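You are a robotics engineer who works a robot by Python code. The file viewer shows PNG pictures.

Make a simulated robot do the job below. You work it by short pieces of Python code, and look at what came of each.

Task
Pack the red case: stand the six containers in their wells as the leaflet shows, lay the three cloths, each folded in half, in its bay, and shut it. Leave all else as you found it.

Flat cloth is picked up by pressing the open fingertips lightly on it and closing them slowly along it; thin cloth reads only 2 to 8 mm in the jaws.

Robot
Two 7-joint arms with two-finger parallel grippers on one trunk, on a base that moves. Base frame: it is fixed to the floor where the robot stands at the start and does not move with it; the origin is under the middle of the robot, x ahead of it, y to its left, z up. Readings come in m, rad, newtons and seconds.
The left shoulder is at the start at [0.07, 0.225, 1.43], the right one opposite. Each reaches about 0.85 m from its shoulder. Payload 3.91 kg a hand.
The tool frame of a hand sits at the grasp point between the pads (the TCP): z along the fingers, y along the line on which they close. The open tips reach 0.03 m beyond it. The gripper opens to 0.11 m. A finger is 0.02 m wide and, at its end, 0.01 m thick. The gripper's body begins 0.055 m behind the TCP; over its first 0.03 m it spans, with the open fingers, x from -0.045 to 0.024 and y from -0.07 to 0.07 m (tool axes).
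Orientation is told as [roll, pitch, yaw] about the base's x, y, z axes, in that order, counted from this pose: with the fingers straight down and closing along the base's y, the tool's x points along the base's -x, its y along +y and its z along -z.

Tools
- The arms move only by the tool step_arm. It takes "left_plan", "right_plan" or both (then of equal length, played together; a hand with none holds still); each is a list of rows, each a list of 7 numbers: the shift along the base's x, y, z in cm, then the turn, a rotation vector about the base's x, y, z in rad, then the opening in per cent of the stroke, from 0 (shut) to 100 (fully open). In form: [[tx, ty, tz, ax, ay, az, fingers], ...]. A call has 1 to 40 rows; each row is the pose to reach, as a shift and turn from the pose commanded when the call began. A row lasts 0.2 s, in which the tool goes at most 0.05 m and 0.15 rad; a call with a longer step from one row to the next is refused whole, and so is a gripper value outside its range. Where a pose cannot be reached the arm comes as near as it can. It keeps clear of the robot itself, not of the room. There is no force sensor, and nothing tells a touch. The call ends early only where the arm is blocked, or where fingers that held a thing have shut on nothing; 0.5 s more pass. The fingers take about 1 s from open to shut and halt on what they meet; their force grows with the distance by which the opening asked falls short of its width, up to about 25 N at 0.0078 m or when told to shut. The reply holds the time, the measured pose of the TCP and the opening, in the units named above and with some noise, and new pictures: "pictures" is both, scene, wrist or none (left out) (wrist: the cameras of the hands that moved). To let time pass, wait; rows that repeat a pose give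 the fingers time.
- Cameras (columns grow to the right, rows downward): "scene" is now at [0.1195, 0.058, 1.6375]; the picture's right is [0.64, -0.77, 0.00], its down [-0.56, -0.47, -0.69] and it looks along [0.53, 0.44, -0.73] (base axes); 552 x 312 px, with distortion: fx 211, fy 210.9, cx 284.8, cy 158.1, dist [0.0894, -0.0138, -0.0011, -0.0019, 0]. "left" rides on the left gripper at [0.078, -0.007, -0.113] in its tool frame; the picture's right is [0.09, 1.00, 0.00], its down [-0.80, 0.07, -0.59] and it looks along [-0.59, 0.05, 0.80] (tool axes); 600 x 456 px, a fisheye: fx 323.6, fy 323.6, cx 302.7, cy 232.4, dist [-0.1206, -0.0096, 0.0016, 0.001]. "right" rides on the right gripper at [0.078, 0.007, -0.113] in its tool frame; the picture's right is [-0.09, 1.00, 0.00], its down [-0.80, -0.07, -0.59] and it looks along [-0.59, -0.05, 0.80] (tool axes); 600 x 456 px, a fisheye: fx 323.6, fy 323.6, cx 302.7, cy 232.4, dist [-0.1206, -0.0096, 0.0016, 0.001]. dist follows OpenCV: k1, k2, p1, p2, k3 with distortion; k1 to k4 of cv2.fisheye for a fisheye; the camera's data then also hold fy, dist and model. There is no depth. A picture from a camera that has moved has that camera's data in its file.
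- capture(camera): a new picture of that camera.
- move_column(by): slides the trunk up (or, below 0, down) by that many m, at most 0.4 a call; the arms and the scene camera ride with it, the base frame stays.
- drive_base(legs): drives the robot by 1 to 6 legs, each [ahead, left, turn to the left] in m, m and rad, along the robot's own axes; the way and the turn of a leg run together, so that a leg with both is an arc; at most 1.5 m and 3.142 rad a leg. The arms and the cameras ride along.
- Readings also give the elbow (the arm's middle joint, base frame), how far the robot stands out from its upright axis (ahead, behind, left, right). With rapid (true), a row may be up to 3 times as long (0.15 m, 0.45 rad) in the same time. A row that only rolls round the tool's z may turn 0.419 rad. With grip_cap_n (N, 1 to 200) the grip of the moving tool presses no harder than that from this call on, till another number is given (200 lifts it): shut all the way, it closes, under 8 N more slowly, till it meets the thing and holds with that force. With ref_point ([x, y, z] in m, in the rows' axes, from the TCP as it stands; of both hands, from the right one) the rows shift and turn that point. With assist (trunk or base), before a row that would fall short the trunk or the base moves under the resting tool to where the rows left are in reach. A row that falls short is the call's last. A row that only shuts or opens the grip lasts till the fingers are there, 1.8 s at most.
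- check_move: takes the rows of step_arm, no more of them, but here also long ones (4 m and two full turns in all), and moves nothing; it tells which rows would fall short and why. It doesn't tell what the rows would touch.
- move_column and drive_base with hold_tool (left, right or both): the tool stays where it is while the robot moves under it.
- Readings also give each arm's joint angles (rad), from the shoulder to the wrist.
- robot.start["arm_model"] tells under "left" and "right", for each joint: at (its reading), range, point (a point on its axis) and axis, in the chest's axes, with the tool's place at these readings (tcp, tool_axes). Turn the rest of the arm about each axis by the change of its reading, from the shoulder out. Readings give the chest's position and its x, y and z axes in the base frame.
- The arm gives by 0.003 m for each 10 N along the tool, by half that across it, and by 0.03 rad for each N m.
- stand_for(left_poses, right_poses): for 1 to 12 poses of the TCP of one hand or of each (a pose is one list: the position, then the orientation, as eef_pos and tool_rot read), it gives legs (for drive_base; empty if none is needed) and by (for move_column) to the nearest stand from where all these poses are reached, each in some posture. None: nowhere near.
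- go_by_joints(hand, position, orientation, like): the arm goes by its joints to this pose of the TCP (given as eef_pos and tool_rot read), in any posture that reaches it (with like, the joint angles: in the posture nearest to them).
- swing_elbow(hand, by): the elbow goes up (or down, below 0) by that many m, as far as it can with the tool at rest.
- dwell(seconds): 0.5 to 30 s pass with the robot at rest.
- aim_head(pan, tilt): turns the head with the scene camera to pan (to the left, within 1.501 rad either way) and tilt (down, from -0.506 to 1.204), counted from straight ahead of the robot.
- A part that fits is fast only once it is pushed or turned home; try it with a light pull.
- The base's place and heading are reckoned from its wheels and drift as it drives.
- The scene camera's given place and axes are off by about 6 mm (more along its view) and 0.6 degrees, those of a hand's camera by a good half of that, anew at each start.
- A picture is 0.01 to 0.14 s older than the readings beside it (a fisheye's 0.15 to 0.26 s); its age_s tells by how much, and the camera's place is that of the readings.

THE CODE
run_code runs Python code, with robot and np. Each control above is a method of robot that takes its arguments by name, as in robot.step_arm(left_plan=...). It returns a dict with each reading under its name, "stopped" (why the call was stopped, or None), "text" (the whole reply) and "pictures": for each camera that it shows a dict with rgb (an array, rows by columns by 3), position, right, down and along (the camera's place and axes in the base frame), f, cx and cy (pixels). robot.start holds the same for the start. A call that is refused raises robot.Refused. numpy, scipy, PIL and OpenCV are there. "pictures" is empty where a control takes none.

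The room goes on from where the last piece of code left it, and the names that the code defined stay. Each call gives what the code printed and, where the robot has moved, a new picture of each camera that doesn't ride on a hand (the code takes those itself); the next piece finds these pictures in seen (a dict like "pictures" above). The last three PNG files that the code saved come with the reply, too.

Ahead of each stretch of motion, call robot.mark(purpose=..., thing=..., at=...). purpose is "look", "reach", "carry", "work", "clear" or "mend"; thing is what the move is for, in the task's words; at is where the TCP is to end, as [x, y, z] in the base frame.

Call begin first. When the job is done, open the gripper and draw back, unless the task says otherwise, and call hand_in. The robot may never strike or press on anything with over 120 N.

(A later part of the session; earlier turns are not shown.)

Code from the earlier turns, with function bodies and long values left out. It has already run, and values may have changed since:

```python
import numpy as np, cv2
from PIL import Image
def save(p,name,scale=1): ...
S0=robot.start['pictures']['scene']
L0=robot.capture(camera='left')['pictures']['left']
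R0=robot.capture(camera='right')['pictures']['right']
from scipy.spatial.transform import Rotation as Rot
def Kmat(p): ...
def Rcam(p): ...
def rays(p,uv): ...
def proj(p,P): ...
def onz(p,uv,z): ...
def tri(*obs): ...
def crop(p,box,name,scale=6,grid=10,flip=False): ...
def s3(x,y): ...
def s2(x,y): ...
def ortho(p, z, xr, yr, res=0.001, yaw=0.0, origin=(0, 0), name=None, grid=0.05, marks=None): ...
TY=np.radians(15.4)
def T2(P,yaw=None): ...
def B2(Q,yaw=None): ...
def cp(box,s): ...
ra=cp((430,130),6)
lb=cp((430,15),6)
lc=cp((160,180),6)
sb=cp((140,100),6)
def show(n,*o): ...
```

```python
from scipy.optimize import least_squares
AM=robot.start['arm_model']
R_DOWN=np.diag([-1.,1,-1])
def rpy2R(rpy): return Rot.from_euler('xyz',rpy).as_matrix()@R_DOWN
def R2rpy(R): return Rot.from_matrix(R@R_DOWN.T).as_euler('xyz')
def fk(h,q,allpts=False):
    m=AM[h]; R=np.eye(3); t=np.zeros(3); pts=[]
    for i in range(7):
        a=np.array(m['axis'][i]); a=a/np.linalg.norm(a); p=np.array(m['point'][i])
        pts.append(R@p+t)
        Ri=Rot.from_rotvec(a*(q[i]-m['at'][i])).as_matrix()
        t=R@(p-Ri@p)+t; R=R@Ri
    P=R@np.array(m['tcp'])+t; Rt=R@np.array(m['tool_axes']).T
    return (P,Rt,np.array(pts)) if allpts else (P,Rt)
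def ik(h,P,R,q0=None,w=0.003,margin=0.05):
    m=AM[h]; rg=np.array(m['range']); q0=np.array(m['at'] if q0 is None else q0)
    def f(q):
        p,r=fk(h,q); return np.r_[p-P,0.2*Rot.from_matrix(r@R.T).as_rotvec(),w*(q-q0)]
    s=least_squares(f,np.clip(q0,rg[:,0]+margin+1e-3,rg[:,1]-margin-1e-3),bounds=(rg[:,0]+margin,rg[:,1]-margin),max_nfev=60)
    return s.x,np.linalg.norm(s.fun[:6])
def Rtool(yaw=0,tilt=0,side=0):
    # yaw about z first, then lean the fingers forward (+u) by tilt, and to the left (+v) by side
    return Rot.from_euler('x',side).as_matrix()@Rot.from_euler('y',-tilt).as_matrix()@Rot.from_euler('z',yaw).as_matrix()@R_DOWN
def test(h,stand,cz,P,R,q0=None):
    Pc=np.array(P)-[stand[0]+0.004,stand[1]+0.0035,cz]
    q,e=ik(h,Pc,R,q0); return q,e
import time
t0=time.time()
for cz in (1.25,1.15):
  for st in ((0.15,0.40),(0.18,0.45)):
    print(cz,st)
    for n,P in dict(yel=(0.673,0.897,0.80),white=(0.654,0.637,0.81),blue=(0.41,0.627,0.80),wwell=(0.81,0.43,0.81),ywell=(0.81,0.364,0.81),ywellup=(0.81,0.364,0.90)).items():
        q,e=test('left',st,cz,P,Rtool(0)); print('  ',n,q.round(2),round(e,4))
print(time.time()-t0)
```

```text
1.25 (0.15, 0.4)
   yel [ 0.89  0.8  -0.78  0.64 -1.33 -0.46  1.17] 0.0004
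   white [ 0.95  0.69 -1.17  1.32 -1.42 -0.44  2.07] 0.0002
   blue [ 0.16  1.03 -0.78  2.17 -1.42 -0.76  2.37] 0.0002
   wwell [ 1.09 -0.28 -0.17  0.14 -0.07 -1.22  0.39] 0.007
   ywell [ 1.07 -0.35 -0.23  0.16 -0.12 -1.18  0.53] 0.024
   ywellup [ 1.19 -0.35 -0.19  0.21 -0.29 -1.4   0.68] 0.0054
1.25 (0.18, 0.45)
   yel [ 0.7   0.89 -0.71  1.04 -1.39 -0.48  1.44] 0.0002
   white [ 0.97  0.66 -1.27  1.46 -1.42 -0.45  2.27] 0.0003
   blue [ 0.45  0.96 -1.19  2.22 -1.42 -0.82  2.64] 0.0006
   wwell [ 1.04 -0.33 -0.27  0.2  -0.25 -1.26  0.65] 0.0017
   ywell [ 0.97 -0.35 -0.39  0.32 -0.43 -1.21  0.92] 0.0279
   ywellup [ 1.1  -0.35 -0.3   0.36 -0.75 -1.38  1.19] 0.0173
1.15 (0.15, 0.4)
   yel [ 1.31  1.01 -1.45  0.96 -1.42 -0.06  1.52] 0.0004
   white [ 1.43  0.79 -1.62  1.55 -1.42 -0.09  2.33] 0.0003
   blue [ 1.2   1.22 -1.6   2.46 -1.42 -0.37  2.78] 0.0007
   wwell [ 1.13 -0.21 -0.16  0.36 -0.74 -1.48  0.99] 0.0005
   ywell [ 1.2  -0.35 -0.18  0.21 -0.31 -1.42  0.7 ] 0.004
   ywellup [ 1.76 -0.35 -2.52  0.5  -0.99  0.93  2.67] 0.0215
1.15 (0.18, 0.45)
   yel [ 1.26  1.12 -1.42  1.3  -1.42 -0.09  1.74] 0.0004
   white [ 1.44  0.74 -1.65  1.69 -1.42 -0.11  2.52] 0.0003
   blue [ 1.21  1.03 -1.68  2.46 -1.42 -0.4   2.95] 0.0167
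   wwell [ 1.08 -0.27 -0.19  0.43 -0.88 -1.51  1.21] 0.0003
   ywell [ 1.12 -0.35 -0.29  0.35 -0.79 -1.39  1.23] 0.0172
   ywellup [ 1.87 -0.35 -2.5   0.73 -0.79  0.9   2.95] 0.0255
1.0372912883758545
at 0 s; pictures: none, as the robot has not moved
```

```python
rad=np.radians
def best(h,st,cz,P,R):
    res=[]
    for q0 in ([0.9,0.5,-0.7,1.0,-1.2,-0.5,1.2 if h=='left' else 0.5],[0.6,0.0,-0.5,1.2,0,-1.6,0.5]):
        q,e=test(h,st,cz,P,R,np.array(q0)); res.append((e,q))
    return min(res,key=lambda r:r[0])
poses=dict(yel=('left',(0.673,0.897,0.81),Rtool(0,rad(15))),blue=('left',(0.41,0.627,0.81),Rtool(0,rad(15))),blueup=('left',(0.41,0.627,0.9),Rtool(0,rad(15))),ywell=('left',(0.81,0.364,0.81),Rtool(0,rad(15))),ywellup=('left',(0.81,0.364,0.90),Rtool(0,rad(15))),owell=('left',(0.70,0.364,0.90),Rtool(0,rad(15))),
 beigeL=('left',(0.51,0.29,0.777),Rtool(rad(-90))),beigeR=('right',(0.51,0.085,0.777),Rtool(rad(90))),
 bayL=('left',(0.81,0.29,0.90),Rtool(rad(-90),rad(25))),bayR=('right',(0.81,0.085,0.90),Rtool(rad(90),rad(25))),
 bayL2=('left',(0.70,0.29,0.78),Rtool(rad(-90),rad(25))),purpR=('right',(0.51,0.39,0.777),Rtool(rad(90))))
for cz in (1.28,1.2):
  for st in ((0.12,0.30),(0.15,0.33),(0.15,0.28)):
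    print(cz,st)
    for n,(h,P,R) in poses.items():
        e,q=best(h,st,cz,P,R); print('  ',n,q.round(2),round(e,4))
```

```text
1.28 (0.12, 0.3)
   yel [ 0.67  0.59  0.45  0.47 -0.61 -1.04 -0.13] 0.0002
   blue [ 0.28  1.5  -1.21  2.15 -0.47 -0.6   1.83] 0.0001
   blueup [ 0.56  1.71 -1.24  2.39 -0.74 -0.51  2.05] 0.0001
   ywell [ 0.94 -0.2  -0.28  0.3  -0.06 -1.    0.39] 0.0005
   ywellup [ 0.81 -0.15 -0.27  0.79 -0.09 -1.35  0.4 ] 0.0001
   owell [ 0.4  -0.06 -0.37  1.43 -0.05 -1.58  0.42] 0.0
   beigeL [ 0.75  0.17 -1.26  1.29 -1.41 -0.8   0.92] 0.0
   beigeR [ 0.51  0.77 -0.96  1.63 -1.34 -0.69  0.54] 0.0001
   bayL [ 0.93 -0.1  -0.69  0.71 -0.54 -1.1  -0.42] 0.0001
   bayR [ 1.04  0.46 -1.01  0.95 -1.   -0.63  0.04] 0.0
   bayL2 [ 0.64  0.08 -0.98  1.03 -0.44 -1.03 -0.22] 0.0001
   purpR [ 0.24 -0.16 -0.67  1.25 -0.71 -1.53 -0.17] 0.0001
1.28 (0.15, 0.33)
   yel [ 0.69  0.93 -0.66  0.7  -1.04 -0.26  0.97] 0.0
   blue [ 0.23  1.48 -1.25  2.23 -0.39 -0.71  1.8 ] 0.0002
   blueup [-0.65 -0.14  0.07  2.46  1.06 -1.53 -1.21] 0.001
   ywell [ 0.76 -0.19 -0.37  0.61 -0.06 -1.14  0.47] 0.0001
   ywellup [ 0.71 -0.17 -0.34  0.94 -0.06 -1.42  0.44] 0.0
   owell [ 0.35 -0.05 -0.48  1.5  -0.   -1.61  0.49] 0.0
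   beigeL [ 0.74  0.11 -1.32  1.31 -1.42 -0.82  1.02] 0.0
   beigeR [ 0.43  0.91 -0.95  1.74 -1.27 -0.66  0.52] 0.0001
   bayL [ 0.87 -0.11 -0.73  0.83 -0.56 -1.17 -0.34] 0.0001
   bayR [ 0.96  0.6  -0.96  1.13 -1.04 -0.65  0.08] 0.0
   bayL2 [ 0.62  0.06 -1.05  1.09 -0.42 -1.09 -0.16] 0.0
   purpR [ 0.11 -0.09 -0.65  1.43 -0.73 -1.58 -0.19] 0.0001
1.28 (0.15, 0.28)
   yel [ 0.58  0.63  0.51  0.53 -0.71 -1.04 -0.09] 0.0001
   blue [ 0.3   1.6  -1.35  2.18 -0.31 -0.56  1.75] 0.0002
   blueup [ 0.59  1.85 -1.39  2.42 -0.57 -0.48  1.92] 0.0002
   ywell [ 0.68 -0.1  -0.31  0.75 -0.11 -1.18  0.42] 0.0001
   ywellup [ 0.66 -0.1  -0.26  1.04 -0.1  -1.45  0.38] 0.0
   owell [ 0.29 -0.02 -0.36  1.58 -0.04 -1.62  0.4 ] 0.0
   beigeL [ 0.73  0.27 -1.31  1.45 -1.42 -0.79  1.01] 0.0
   beigeR [ 0.47  0.78 -0.99  1.73 -1.35 -0.74  0.63] 0.0001
   bayL [ 0.8   0.   -0.66  0.97 -0.65 -1.19 -0.32] 0.0001
   bayR [ 0.98  0.51 -0.99  1.13 -1.05 -0.71  0.15] 0.0
   bayL2 [ 0.57  0.19 -0.99  1.21 -0.47 -1.08 -0.17] 0.0
   purpR [ 0.2  -0.17 -0.75  1.28 -0.67 -1.54 -0.13] 0.0
1.2 (0.12, 0.3)
   yel [ 0.62  0.49  0.69  0.83 -0.66 -1.38 -0.16] 0.0001
   blue [ 0.52  1.68 -1.24  2.36 -0.71 -0.53  2.03] 0.0001
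   blueup [ 2.22  1.9  -2.35  2.46 -1.42 -0.35  2.16] 0.0134
   ywell [ 0.81 -0.15 -0.28  0.75 -0.09 -1.32  0.41] 0.0001
   ywellup [ 0.84 -0.16 -0.24  0.96 -0.08 -1.56  0.37] 0.0
   owell [ 0.48 -0.09 -0.35  1.55 -0.02 -1.78  0.38] 0.0
   beigeL [ 0.02 -0.18 -0.42  1.69 -0.62 -1.83 -0.53] 0.0001
   beigeR [ 0.92  0.91 -1.31  1.86 -1.42 -0.44  0.86] 0.0001
   bayL [ 0.95 -0.12 -0.52  0.87 -0.68 -1.31 -0.4 ] 0.0001
   bayR [ 1.13  0.48 -0.91  1.03 -1.24 -0.7   0.16] 0.0
   bayL2 [ 0.61  0.09 -0.79  1.25 -0.64 -1.25 -0.18] 0.0
   purpR [ 0.15 -0.26 -0.57  1.48 -0.62 -1.79 -0.35] 0.0001
1.2 (0.15, 0.33)
   yel [ 0.69  1.06 -0.57  0.93 -1.22 -0.31  1.12] 0.0
   blue [ 0.47  1.67 -1.27  2.46 -0.66 -0.65  2.05] 0.0001
   blueup [ 2.31  1.86 -2.5   2.46 -1.42 -0.32  2.21] 0.0417
   ywell [ 0.71 -0.17 -0.35  0.92 -0.06 -1.39  0.45] 0.0
   ywellup [ 0.75 -0.18 -0.31  1.09 -0.05 -1.62  0.41] 0.0
   owell [ 0.43 -0.08 -0.46  1.62  0.01 -1.81  0.45] 0.0
   beigeL [-0.01 -0.16 -0.54  1.71 -0.59 -1.83 -0.45] 0.0001
   beigeR [ 0.75  1.04 -1.16  1.96 -1.42 -0.48  0.8 ] 0.0001
   bayL [ 0.88 -0.15 -0.55  0.98 -0.69 -1.39 -0.34] 0.0001
   bayR [ 1.05  0.61 -0.85  1.21 -1.3  -0.69  0.21] 0.0
   bayL2 [ 0.58  0.06 -0.85  1.3  -0.61 -1.31 -0.13] 0.0
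   purpR [ 0.02 -0.18 -0.58  1.66 -0.59 -1.83 -0.41] 0.0001
1.2 (0.15, 0.28)
   yel [ 0.87  1.01 -0.65  0.61 -1.21 -0.28  0.89] 0.0001
   blue [ 0.56  1.82 -1.4   2.4  -0.54 -0.49  1.9 ] 0.0002
   blueup [ 2.04  2.08 -2.15  2.46 -1.42 -0.31  1.96] 0.0221
   ywell [ 0.65 -0.1  -0.27  1.02 -0.1  -1.42  0.39] 0.0
   ywellup [ 0.71 -0.12 -0.23  1.18 -0.08 -1.64  0.34] 0.0
   owell [ 0.38 -0.05 -0.34  1.7  -0.01 -1.82  0.36] 0.0
   beigeL [-0.09 -0.12 -0.43  1.83 -0.59 -1.84 -0.57] 0.0001
   beigeR [ 0.92  0.91 -1.36  1.96 -1.42 -0.48  0.97] 0.0001
   bayL [ 1.26  0.09 -1.17  0.91 -1.25 -0.74  0.55] 0.0001
   bayR [ 1.07  0.51 -0.88  1.2  -1.31 -0.75  0.3 ] 0.0
   bayL2 [ 0.51  0.16 -0.76  1.41 -0.69 -1.3  -0.15] 0.0
   purpR [ 0.11 -0.25 -0.66  1.51 -0.59 -1.8  -0.3 ] 0.0001
at 0 s; pictures: none, as the robot has not moved
```

```python
for uv in [(14,250),(2,190),(2,275)]:
    for z in (0,0.4,0.8): print(uv,z,T2(onz(S0,[uv],z))[0])
crop(S0,(0,150,80,312),'a.png',5)
```

```text
(14, 250) 0 [-0.0567  2.0255  0.    ]
(14, 250) 0.4 [-0.011   1.5366  0.4   ]
(14, 250) 0.8 [0.0348 1.0477 0.8   ]
(2, 190) 0 [0.1995 2.704  0.    ]
(2, 190) 0.4 [0.1826 2.0494 0.4   ]
(2, 190) 0.8 [0.1658 1.3948 0.8   ]
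(2, 275) 0 [-0.1755  1.9029  0.    ]
(2, 275) 0.4 [-0.1007  1.444   0.4   ]
(2, 275) 0.8 [-0.0259  0.9851  0.8   ]
at 0 s; pictures: a.png
```

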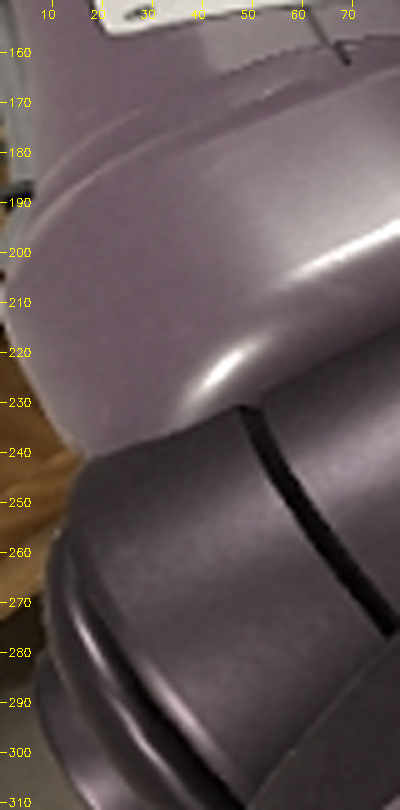

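```python
ST={}
def upd(r):
    global LAST
    LAST=r
    for k,v in r.items():
        if k not in('pictures','text'): ST[k]=v
    if r.get('stopped'): print('STOPPED:',r['stopped'])
    return r
upd(robot.start)
def leg_to(x,y,th):
    x0,y0,t0=ST['robot x, y, heading']; dt=th-t0
    d=Rot.from_euler('z',-(t0+dt/2)).apply([x-x0,y-y0,0])
    k=np.sinc(dt/2/np.pi)
    return [float(d[0]/k),float(d[1]/k),float(dt)]
tgt=B2([0.14,0.32,0])
robot.mark(purpose='reach',thing='containers',at=B2([0.50,0.82,1.07]).tolist())
r=upd(robot.drive_base(legs=[leg_to(tgt[0],tgt[1],TY)]))
print(r['text'])
if not r['stopped']:
    r=upd(robot.aim_head(pan=0.25,tilt=0.95))
    S1=r['pictures']['scene']; save(S1,'a.png',3)
    L1=robot.capture(camera='left')['pictures']['left']; save(L1['rgb'][::-1,::-1],'b.png',2)
    R1=robot.capture(camera='right')['pictures']['right']; save(R1['rgb'][::-1,::-1],'c.png',2)
```

```text
time: 3.2
left_eef_pos: [0.2681, 0.9205, 1.0717]
left_tool_rot: [-0.004, 0.004, 0.258]
left_finger_gap: 0.1102
left_joint angles: [-0.082, 1.649, -0.297, 1.761, -1.185, 0.009, 1.754]
left_elbow: [0.004, 0.875, 1.447]
right_eef_pos: [0.477, 0.4693, 1.0846]
right_tool_rot: [-0.002, 0.004, 0.258]
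right_finger_gap: 0.1102
right_joint angles: [0.236, -0.143, -0.548, 1.717, 0.01, -1.991, 0.555]
right_elbow: [0.245, 0.218, 1.1469]
trunk travel left (down, up): [-0.925, 0.015]
robot x, y, heading: [0.0514, 0.3417, 0.262]
stands out: [0.5, 0.26, 0.59, 0.28]
chest position: [0.054, 0.3503, 1.4301]
chest axes: [[0.9667, 0.2558, -0.0031], [-0.2558, 0.9667, -0.003], [0.0023, 0.0037, 1.0]]
head pan, tilt: [0.695, 0.808]
at 5 s; pictures: scene, a.png, b.png, c.png
```

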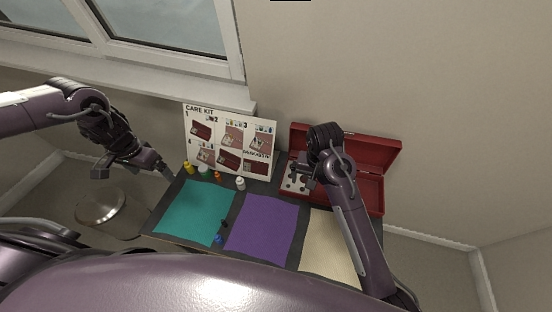

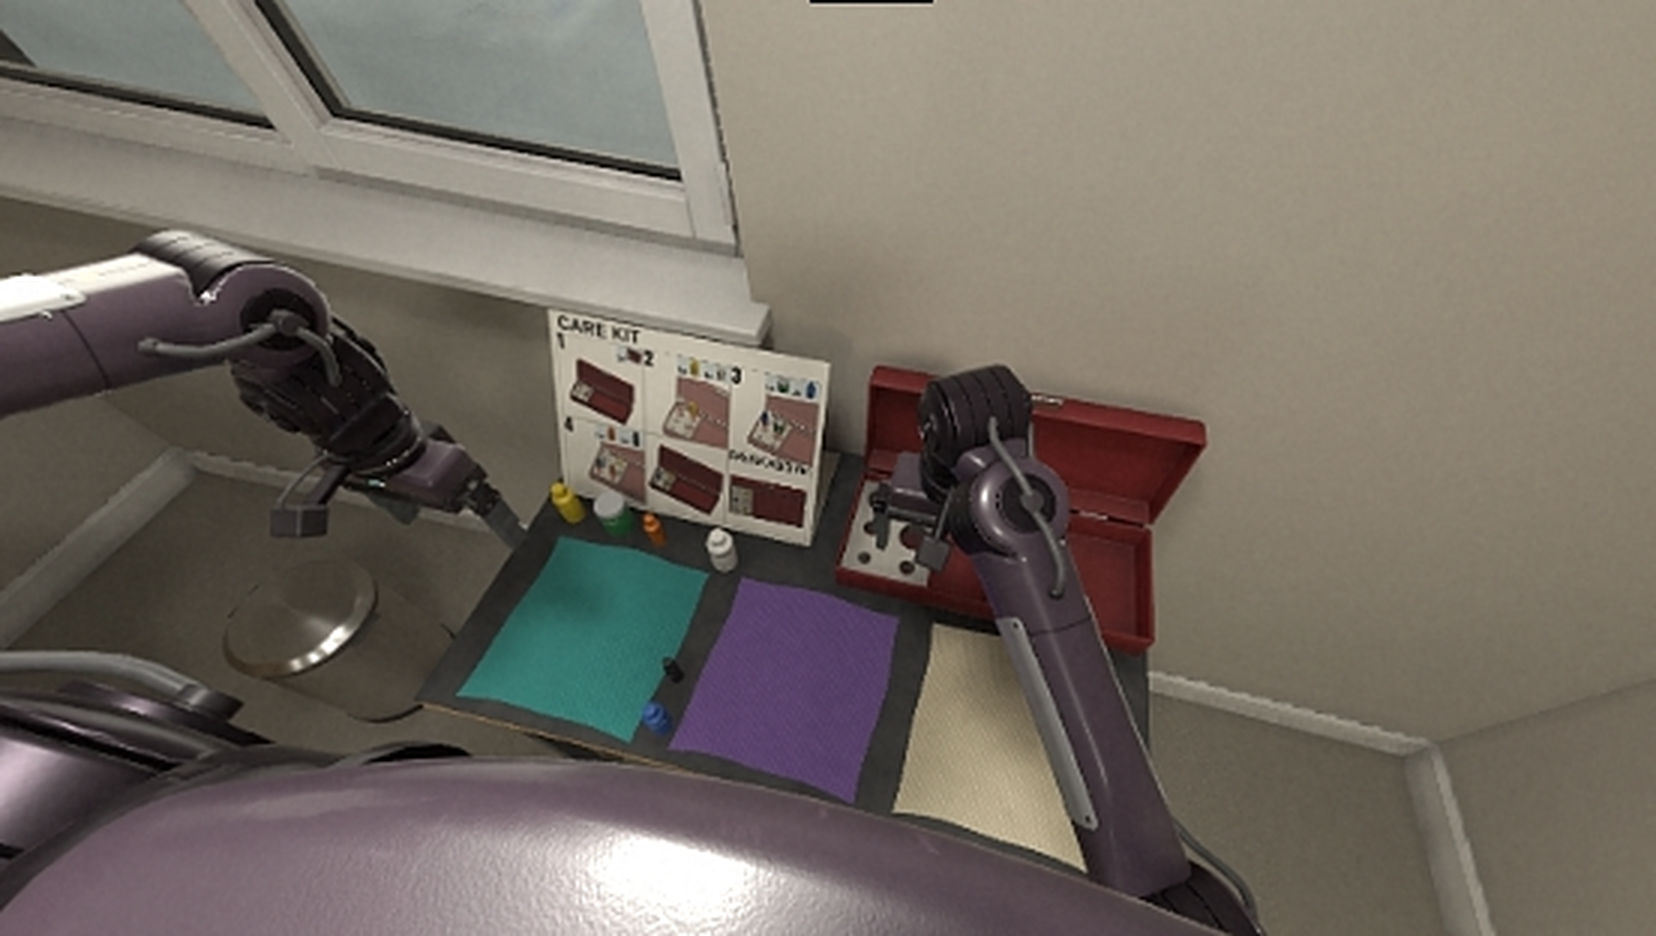

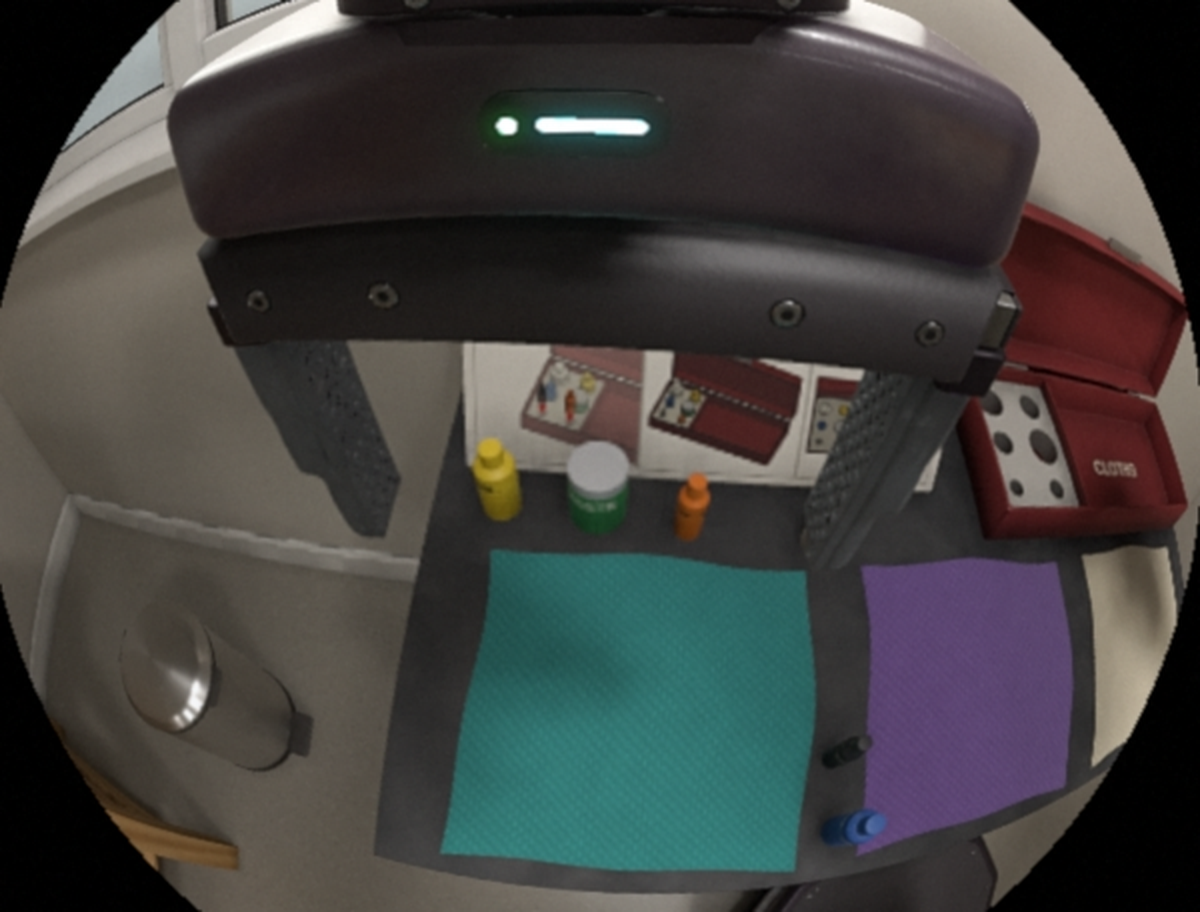

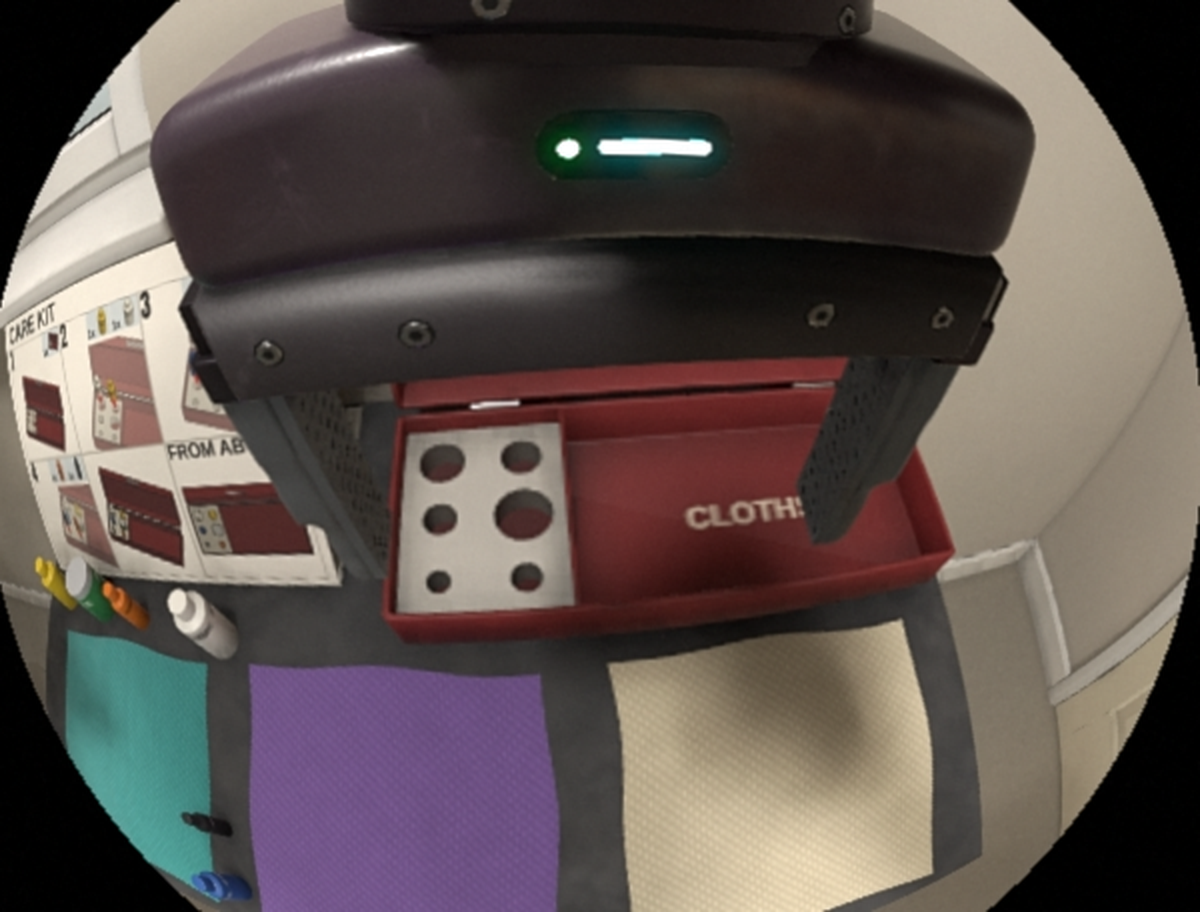

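```python
robot.mark(purpose='reach',thing='yellow container',at=B2([0.50,0.82,0.92]).tolist())
r=upd(robot.move_column(by=-0.15)); print(r['text'])
def cap(c): 
    r=robot.capture(camera=c); upd(r); return r['pictures'][c]
S2=cap('scene'); L2=cap('left'); R2=cap('right')
crop(S2,(150,80,300,200),'a.png',8,grid=0)
save(L2['rgb'][::-1,::-1],'b.png',2); save(R2['rgb'][::-1,::-1],'c.png',2)
```

```text
time: 6.0
left_eef_pos: [0.2679, 0.9197, 0.9947]
left_tool_rot: [-0.004, 0.002, 0.258]
left_finger_gap: 0.1102
left_joint angles: [-0.065, 1.651, -0.312, 1.761, -1.185, 0.01, 1.752]
left_elbow: [0.004, 0.875, 1.369]
right_eef_pos: [0.477, 0.4688, 1.0075]
right_tool_rot: [-0.002, 0.002, 0.258]
right_finger_gap: 0.1102
right_joint angles: [0.239, -0.143, -0.55, 1.717, 0.014, -1.993, 0.555]
right_elbow: [0.246, 0.219, 1.069]
right hand out of reach, approached as far as the arm can: row 1 (row 1: the arm would meet the robot's body; short by 0.072 m and 0.0 rad)
trunk travel left (down, up): [-0.847, 0.093]
robot x, y, heading: [0.0514, 0.3416, 0.262]
stands out: [0.5, 0.26, 0.59, 0.28]
chest position: [0.0538, 0.349, 1.3521]
chest axes: [[0.9668, 0.2557, -0.0029], [-0.2557, 0.9668, -0.0024], [0.0022, 0.003, 1.0]]
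head pan, tilt: [0.251, 0.949]
at 6 s; pictures: scene, a.png, b.png, c.png
```

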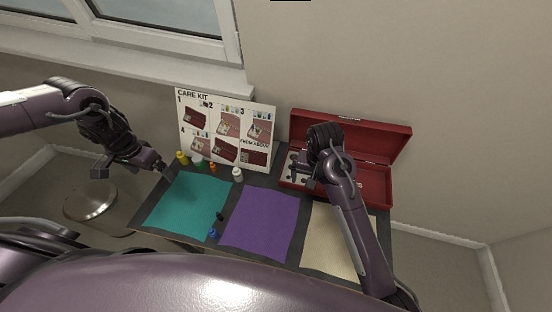

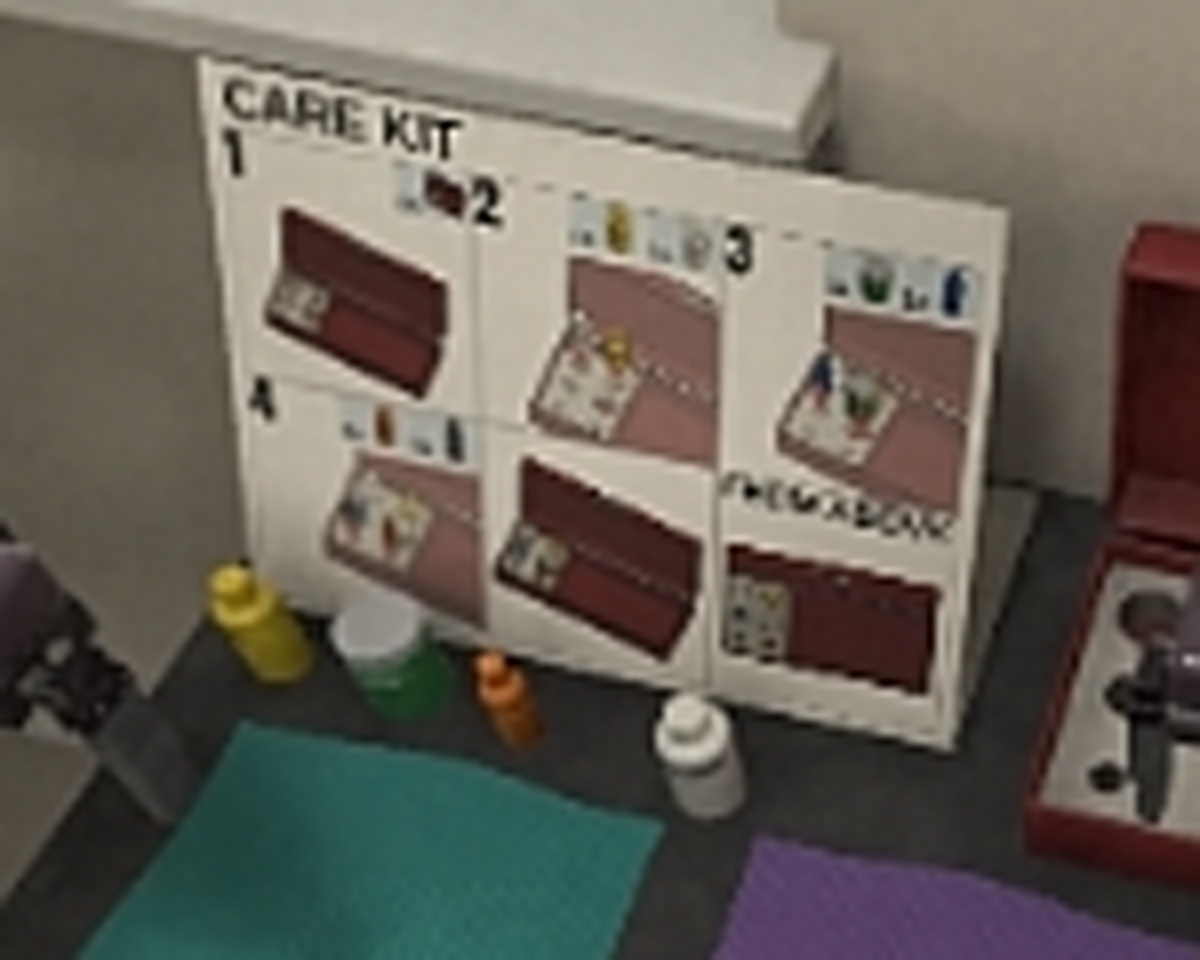

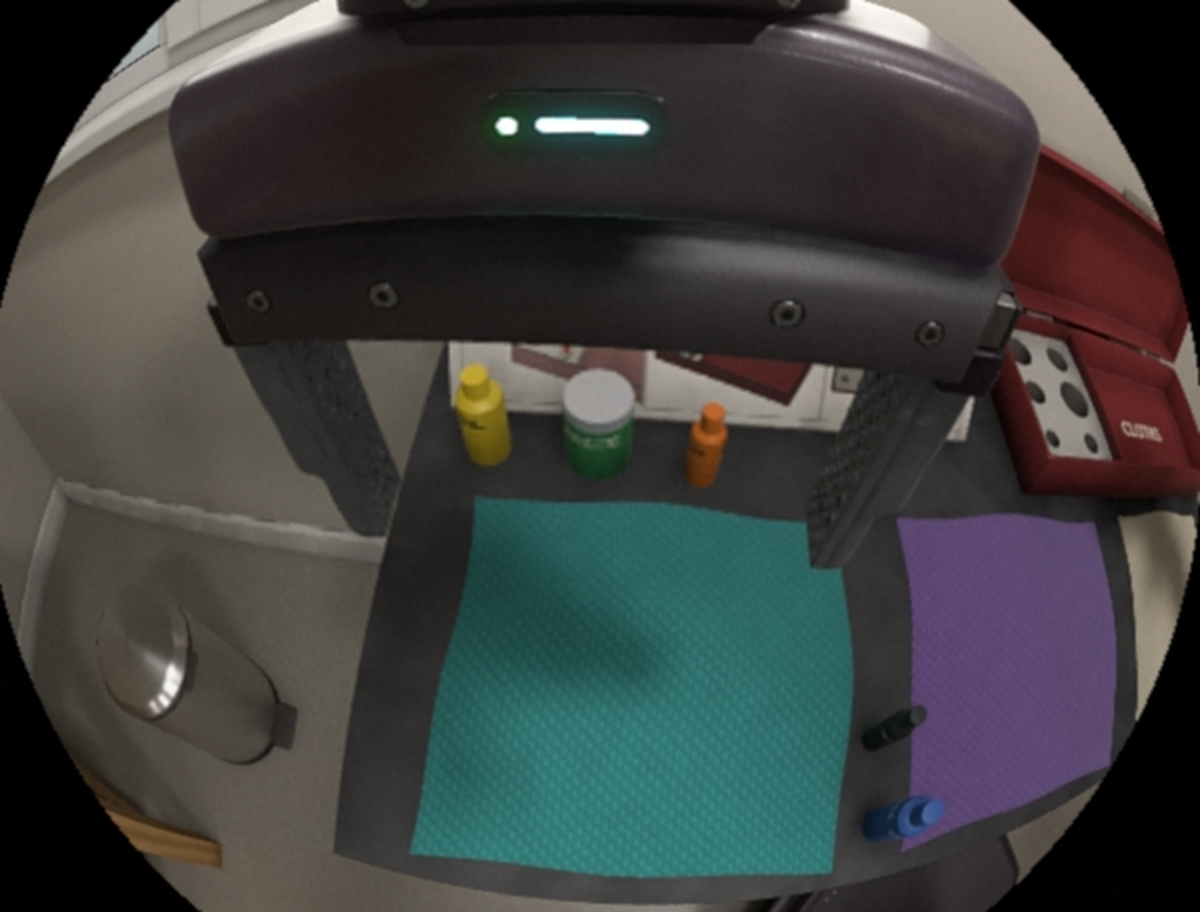

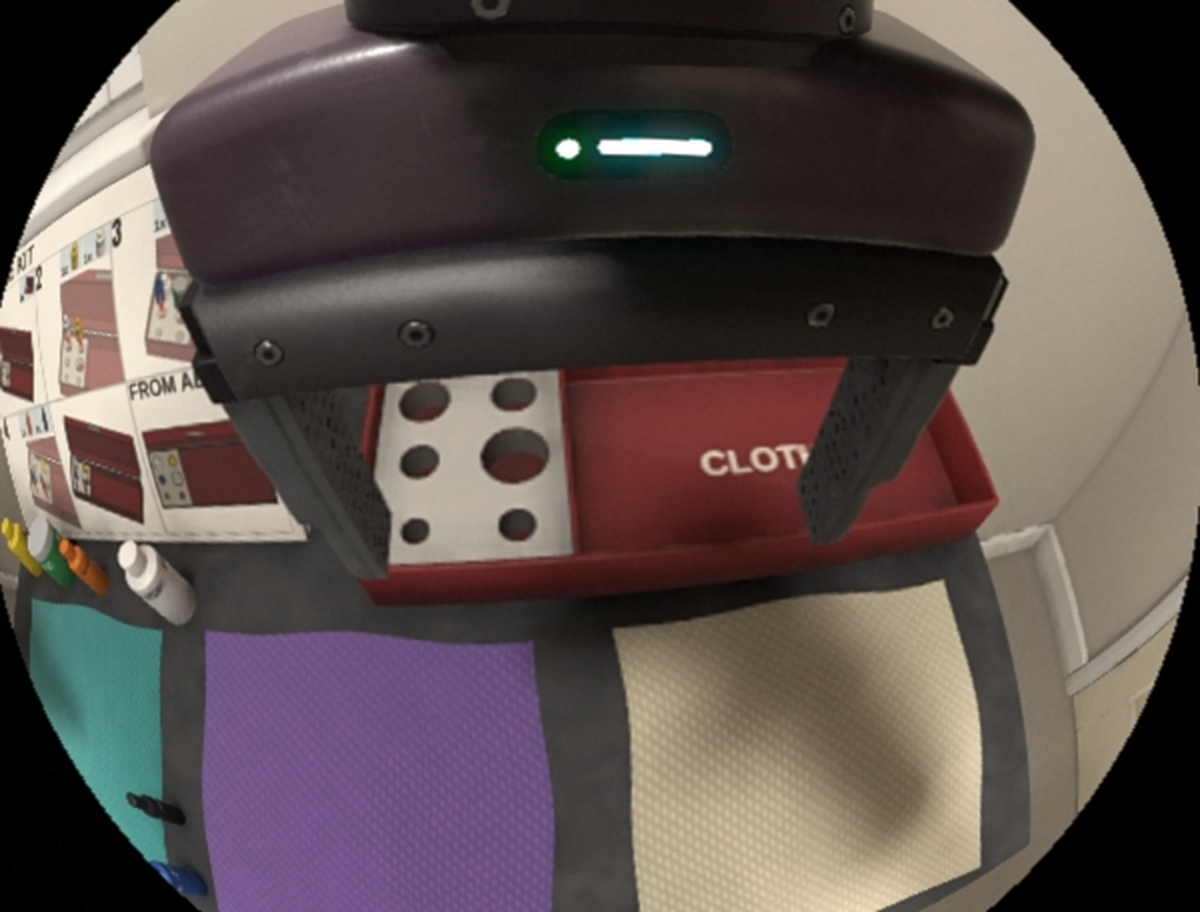

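```python
from scipy import ndimage as ndi
def sample(p,Q):
    uv=proj(p,B2(Q).reshape(-1,3)).astype(np.float32)
    im=p['rgb'].astype(np.float32)
    return np.stack([ndi.map_coordinates(im[...,c],[uv[:,1],uv[:,0]],order=1,mode='nearest') for c in range(3)],-1).reshape(np.shape(Q)[:-1]+(3,))
def fit_well(p,c,r,z,win=0.006,angs=None):
    c=np.array(c[:2],float)
    for it,w in enumerate((win,0.004,0.003)):
        a=np.linspace(0,2*np.pi,72,endpoint=False) if angs is None else angs
        rr=np.arange(max(r-w,0.001),r+w,0.0002)
        Q=np.stack([c[0]+np.cos(a)[:,None]*rr,c[1]+np.sin(a)[:,None]*rr,np.full((len(a),len(rr)),z)],-1)
        g=sample(p,Q)[...,1]; g=ndi.gaussian_filter1d(g,3,axis=1,order=1,mode='nearest')
        k=g.argmax(1); st=g.max(1); ok=(st>0.35*np.percentile(st,70))&(k>1)&(k<len(rr)-2)
        pts=Q[np.arange(len(a)),k,:2][ok]
        s=least_squares(lambda x:np.linalg.norm(pts-x[:2],axis=1)-x[2],np.r_[c,r],loss='soft_l1',f_scale=0.0003)
        c=s.x[:2]; r=s.x[2]
    return c,r,np.median(np.abs(s.fun)),ok.sum()
WELL0=dict(black=(0.7007,0.4289,0.0095),orange=(0.7018,0.3634,0.012),blue=(0.755,0.4294,0.0135),green=(0.7555,0.3642,0.023),white=(0.8085,0.4298,0.019),yellow=(0.809,0.364,0.016))
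for nm,p in dict(R1=R1,R2=R2,L1=L1,L2=L2,L0=L0,R0=R0).items():
    print(nm)
    for n,w in WELL0.items():
        c,r_,e,k=fit_well(p,w,w[2],0.7755); print('  ',n,c,round(r_,4),round(e,5),k)
ortho(R2,0.7755,(0.62,0.88),(0.28,0.52),0.0003,TY,name='a.png',grid=0.02)
ortho(L2,0.747,(0.33,0.80),(0.30,1.0),0.0006,TY,name='b.png')
ortho(R2,0.747,(0.33,0.90),(0.0,0.75),0.0006,TY,name='c.png')
```

```text
R1
   black [0.7035 0.4272] 0.0094 0.0002 72
   orange [0.7034 0.3614] 0.0116 0.00019 72
   blue [0.7573 0.4266] 0.0138 0.0002 72
   green [0.7568 0.3614] 0.0226 0.00021 72
   white [0.8106 0.4267] 0.0193 0.00021 72
   yellow [0.8103 0.3614] 0.0162 0.00021 72
R2
   black [0.7044 0.4263] 0.0095 0.00019 72
   orange [0.7042 0.3607] 0.0118 0.00019 72
   blue [0.758  0.4261] 0.014 0.0002 72
   green [0.7574 0.3605] 0.0228 0.0002 72
   white [0.8115 0.426 ] 0.0193 0.0002 62
   yellow [0.811  0.3602] 0.0163 0.0002 72
L1
   black [0.7082 0.4285] 0.0092 0.00025 72
   orange [0.7088 0.3621] 0.0113 0.00039 72
   blue [0.7621 0.4287] 0.0134 0.00037 69
   green [0.7622 0.3624] 0.0225 0.00036 72
   white [0.815  0.4288] 0.0187 0.00036 40
   yellow [0.8157 0.3627] 0.0161 0.00055 72
L2
   black [0.7078 0.4283] 0.0092 0.00055 69
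   orange [0.7083 0.3623] 0.0116 0.00033 72
   blue [0.7613 0.4286] 0.0136 0.00039 56
   green [0.7622 0.3625] 0.0227 0.0004 67
   white [0.815  0.4305] 0.0199 0.00067 51
   yellow [0.8154 0.3628] 0.0159 0.0008 72
L0
   black [0.7014 0.4289] 0.0091 0.00019 72
   orange [0.702  0.3636] 0.0114 0.0002 72
   blue [0.7546 0.4293] 0.0137 0.0002 72
   green [0.7554 0.364 ] 0.0225 0.00021 72
   white [0.8075 0.4297] 0.019 0.00021 65
   yellow [0.809  0.3644] 0.0163 0.0002 44
R0
   black [0.7021 0.4296] 0.0085 0.00042 72
   orange [0.7024 0.3636] 0.0114 0.00023 72
   blue [0.7558 0.4298] 0.0136 0.00077 72
   green [0.7558 0.3635] 0.0225 0.00039 56
   white [0.81   0.4297] 0.0192 0.00074 72
   yellow [0.8096 0.3638] 0.0164 0.00061 64
at 6 s; pictures: a.png, b.png, c.png
```

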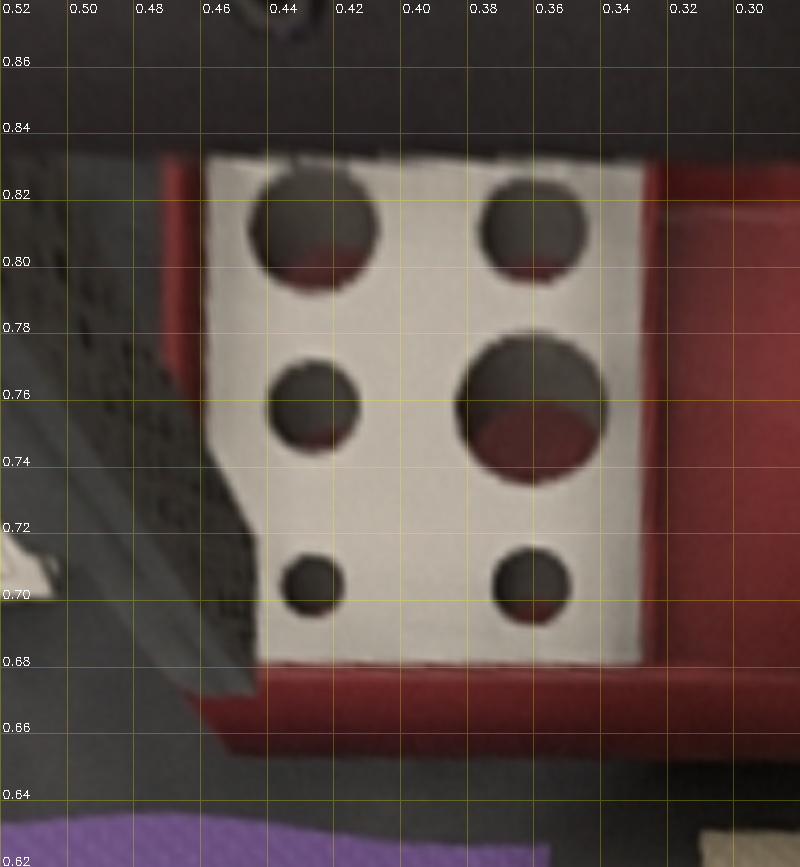

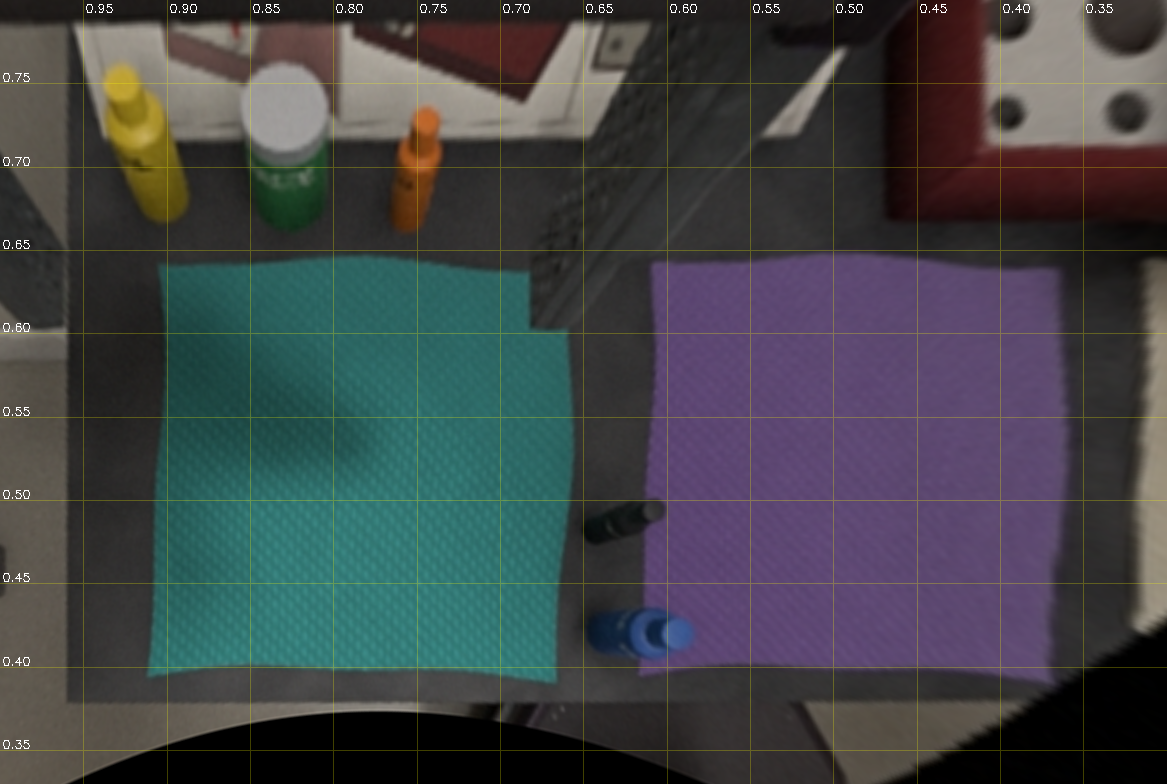

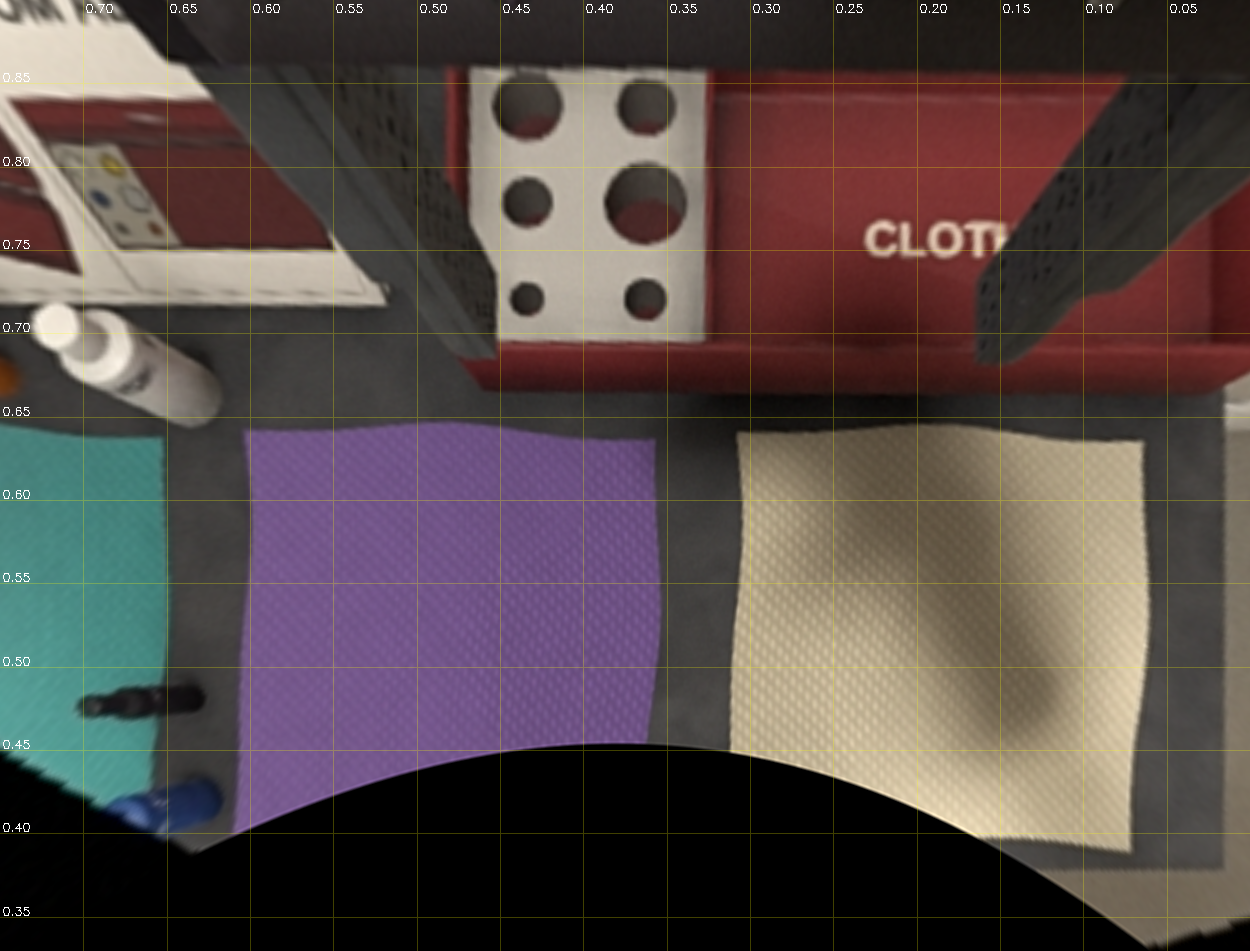

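```python
crop(R1,(290,125,440,275),'a.png',8)
crop(L1,(0,175,130,290),'b.png',9)
crop(L2,(225,200,390,290),'c.png',9)
```

```text
at 6 s; pictures: a.png, b.png, c.png
```

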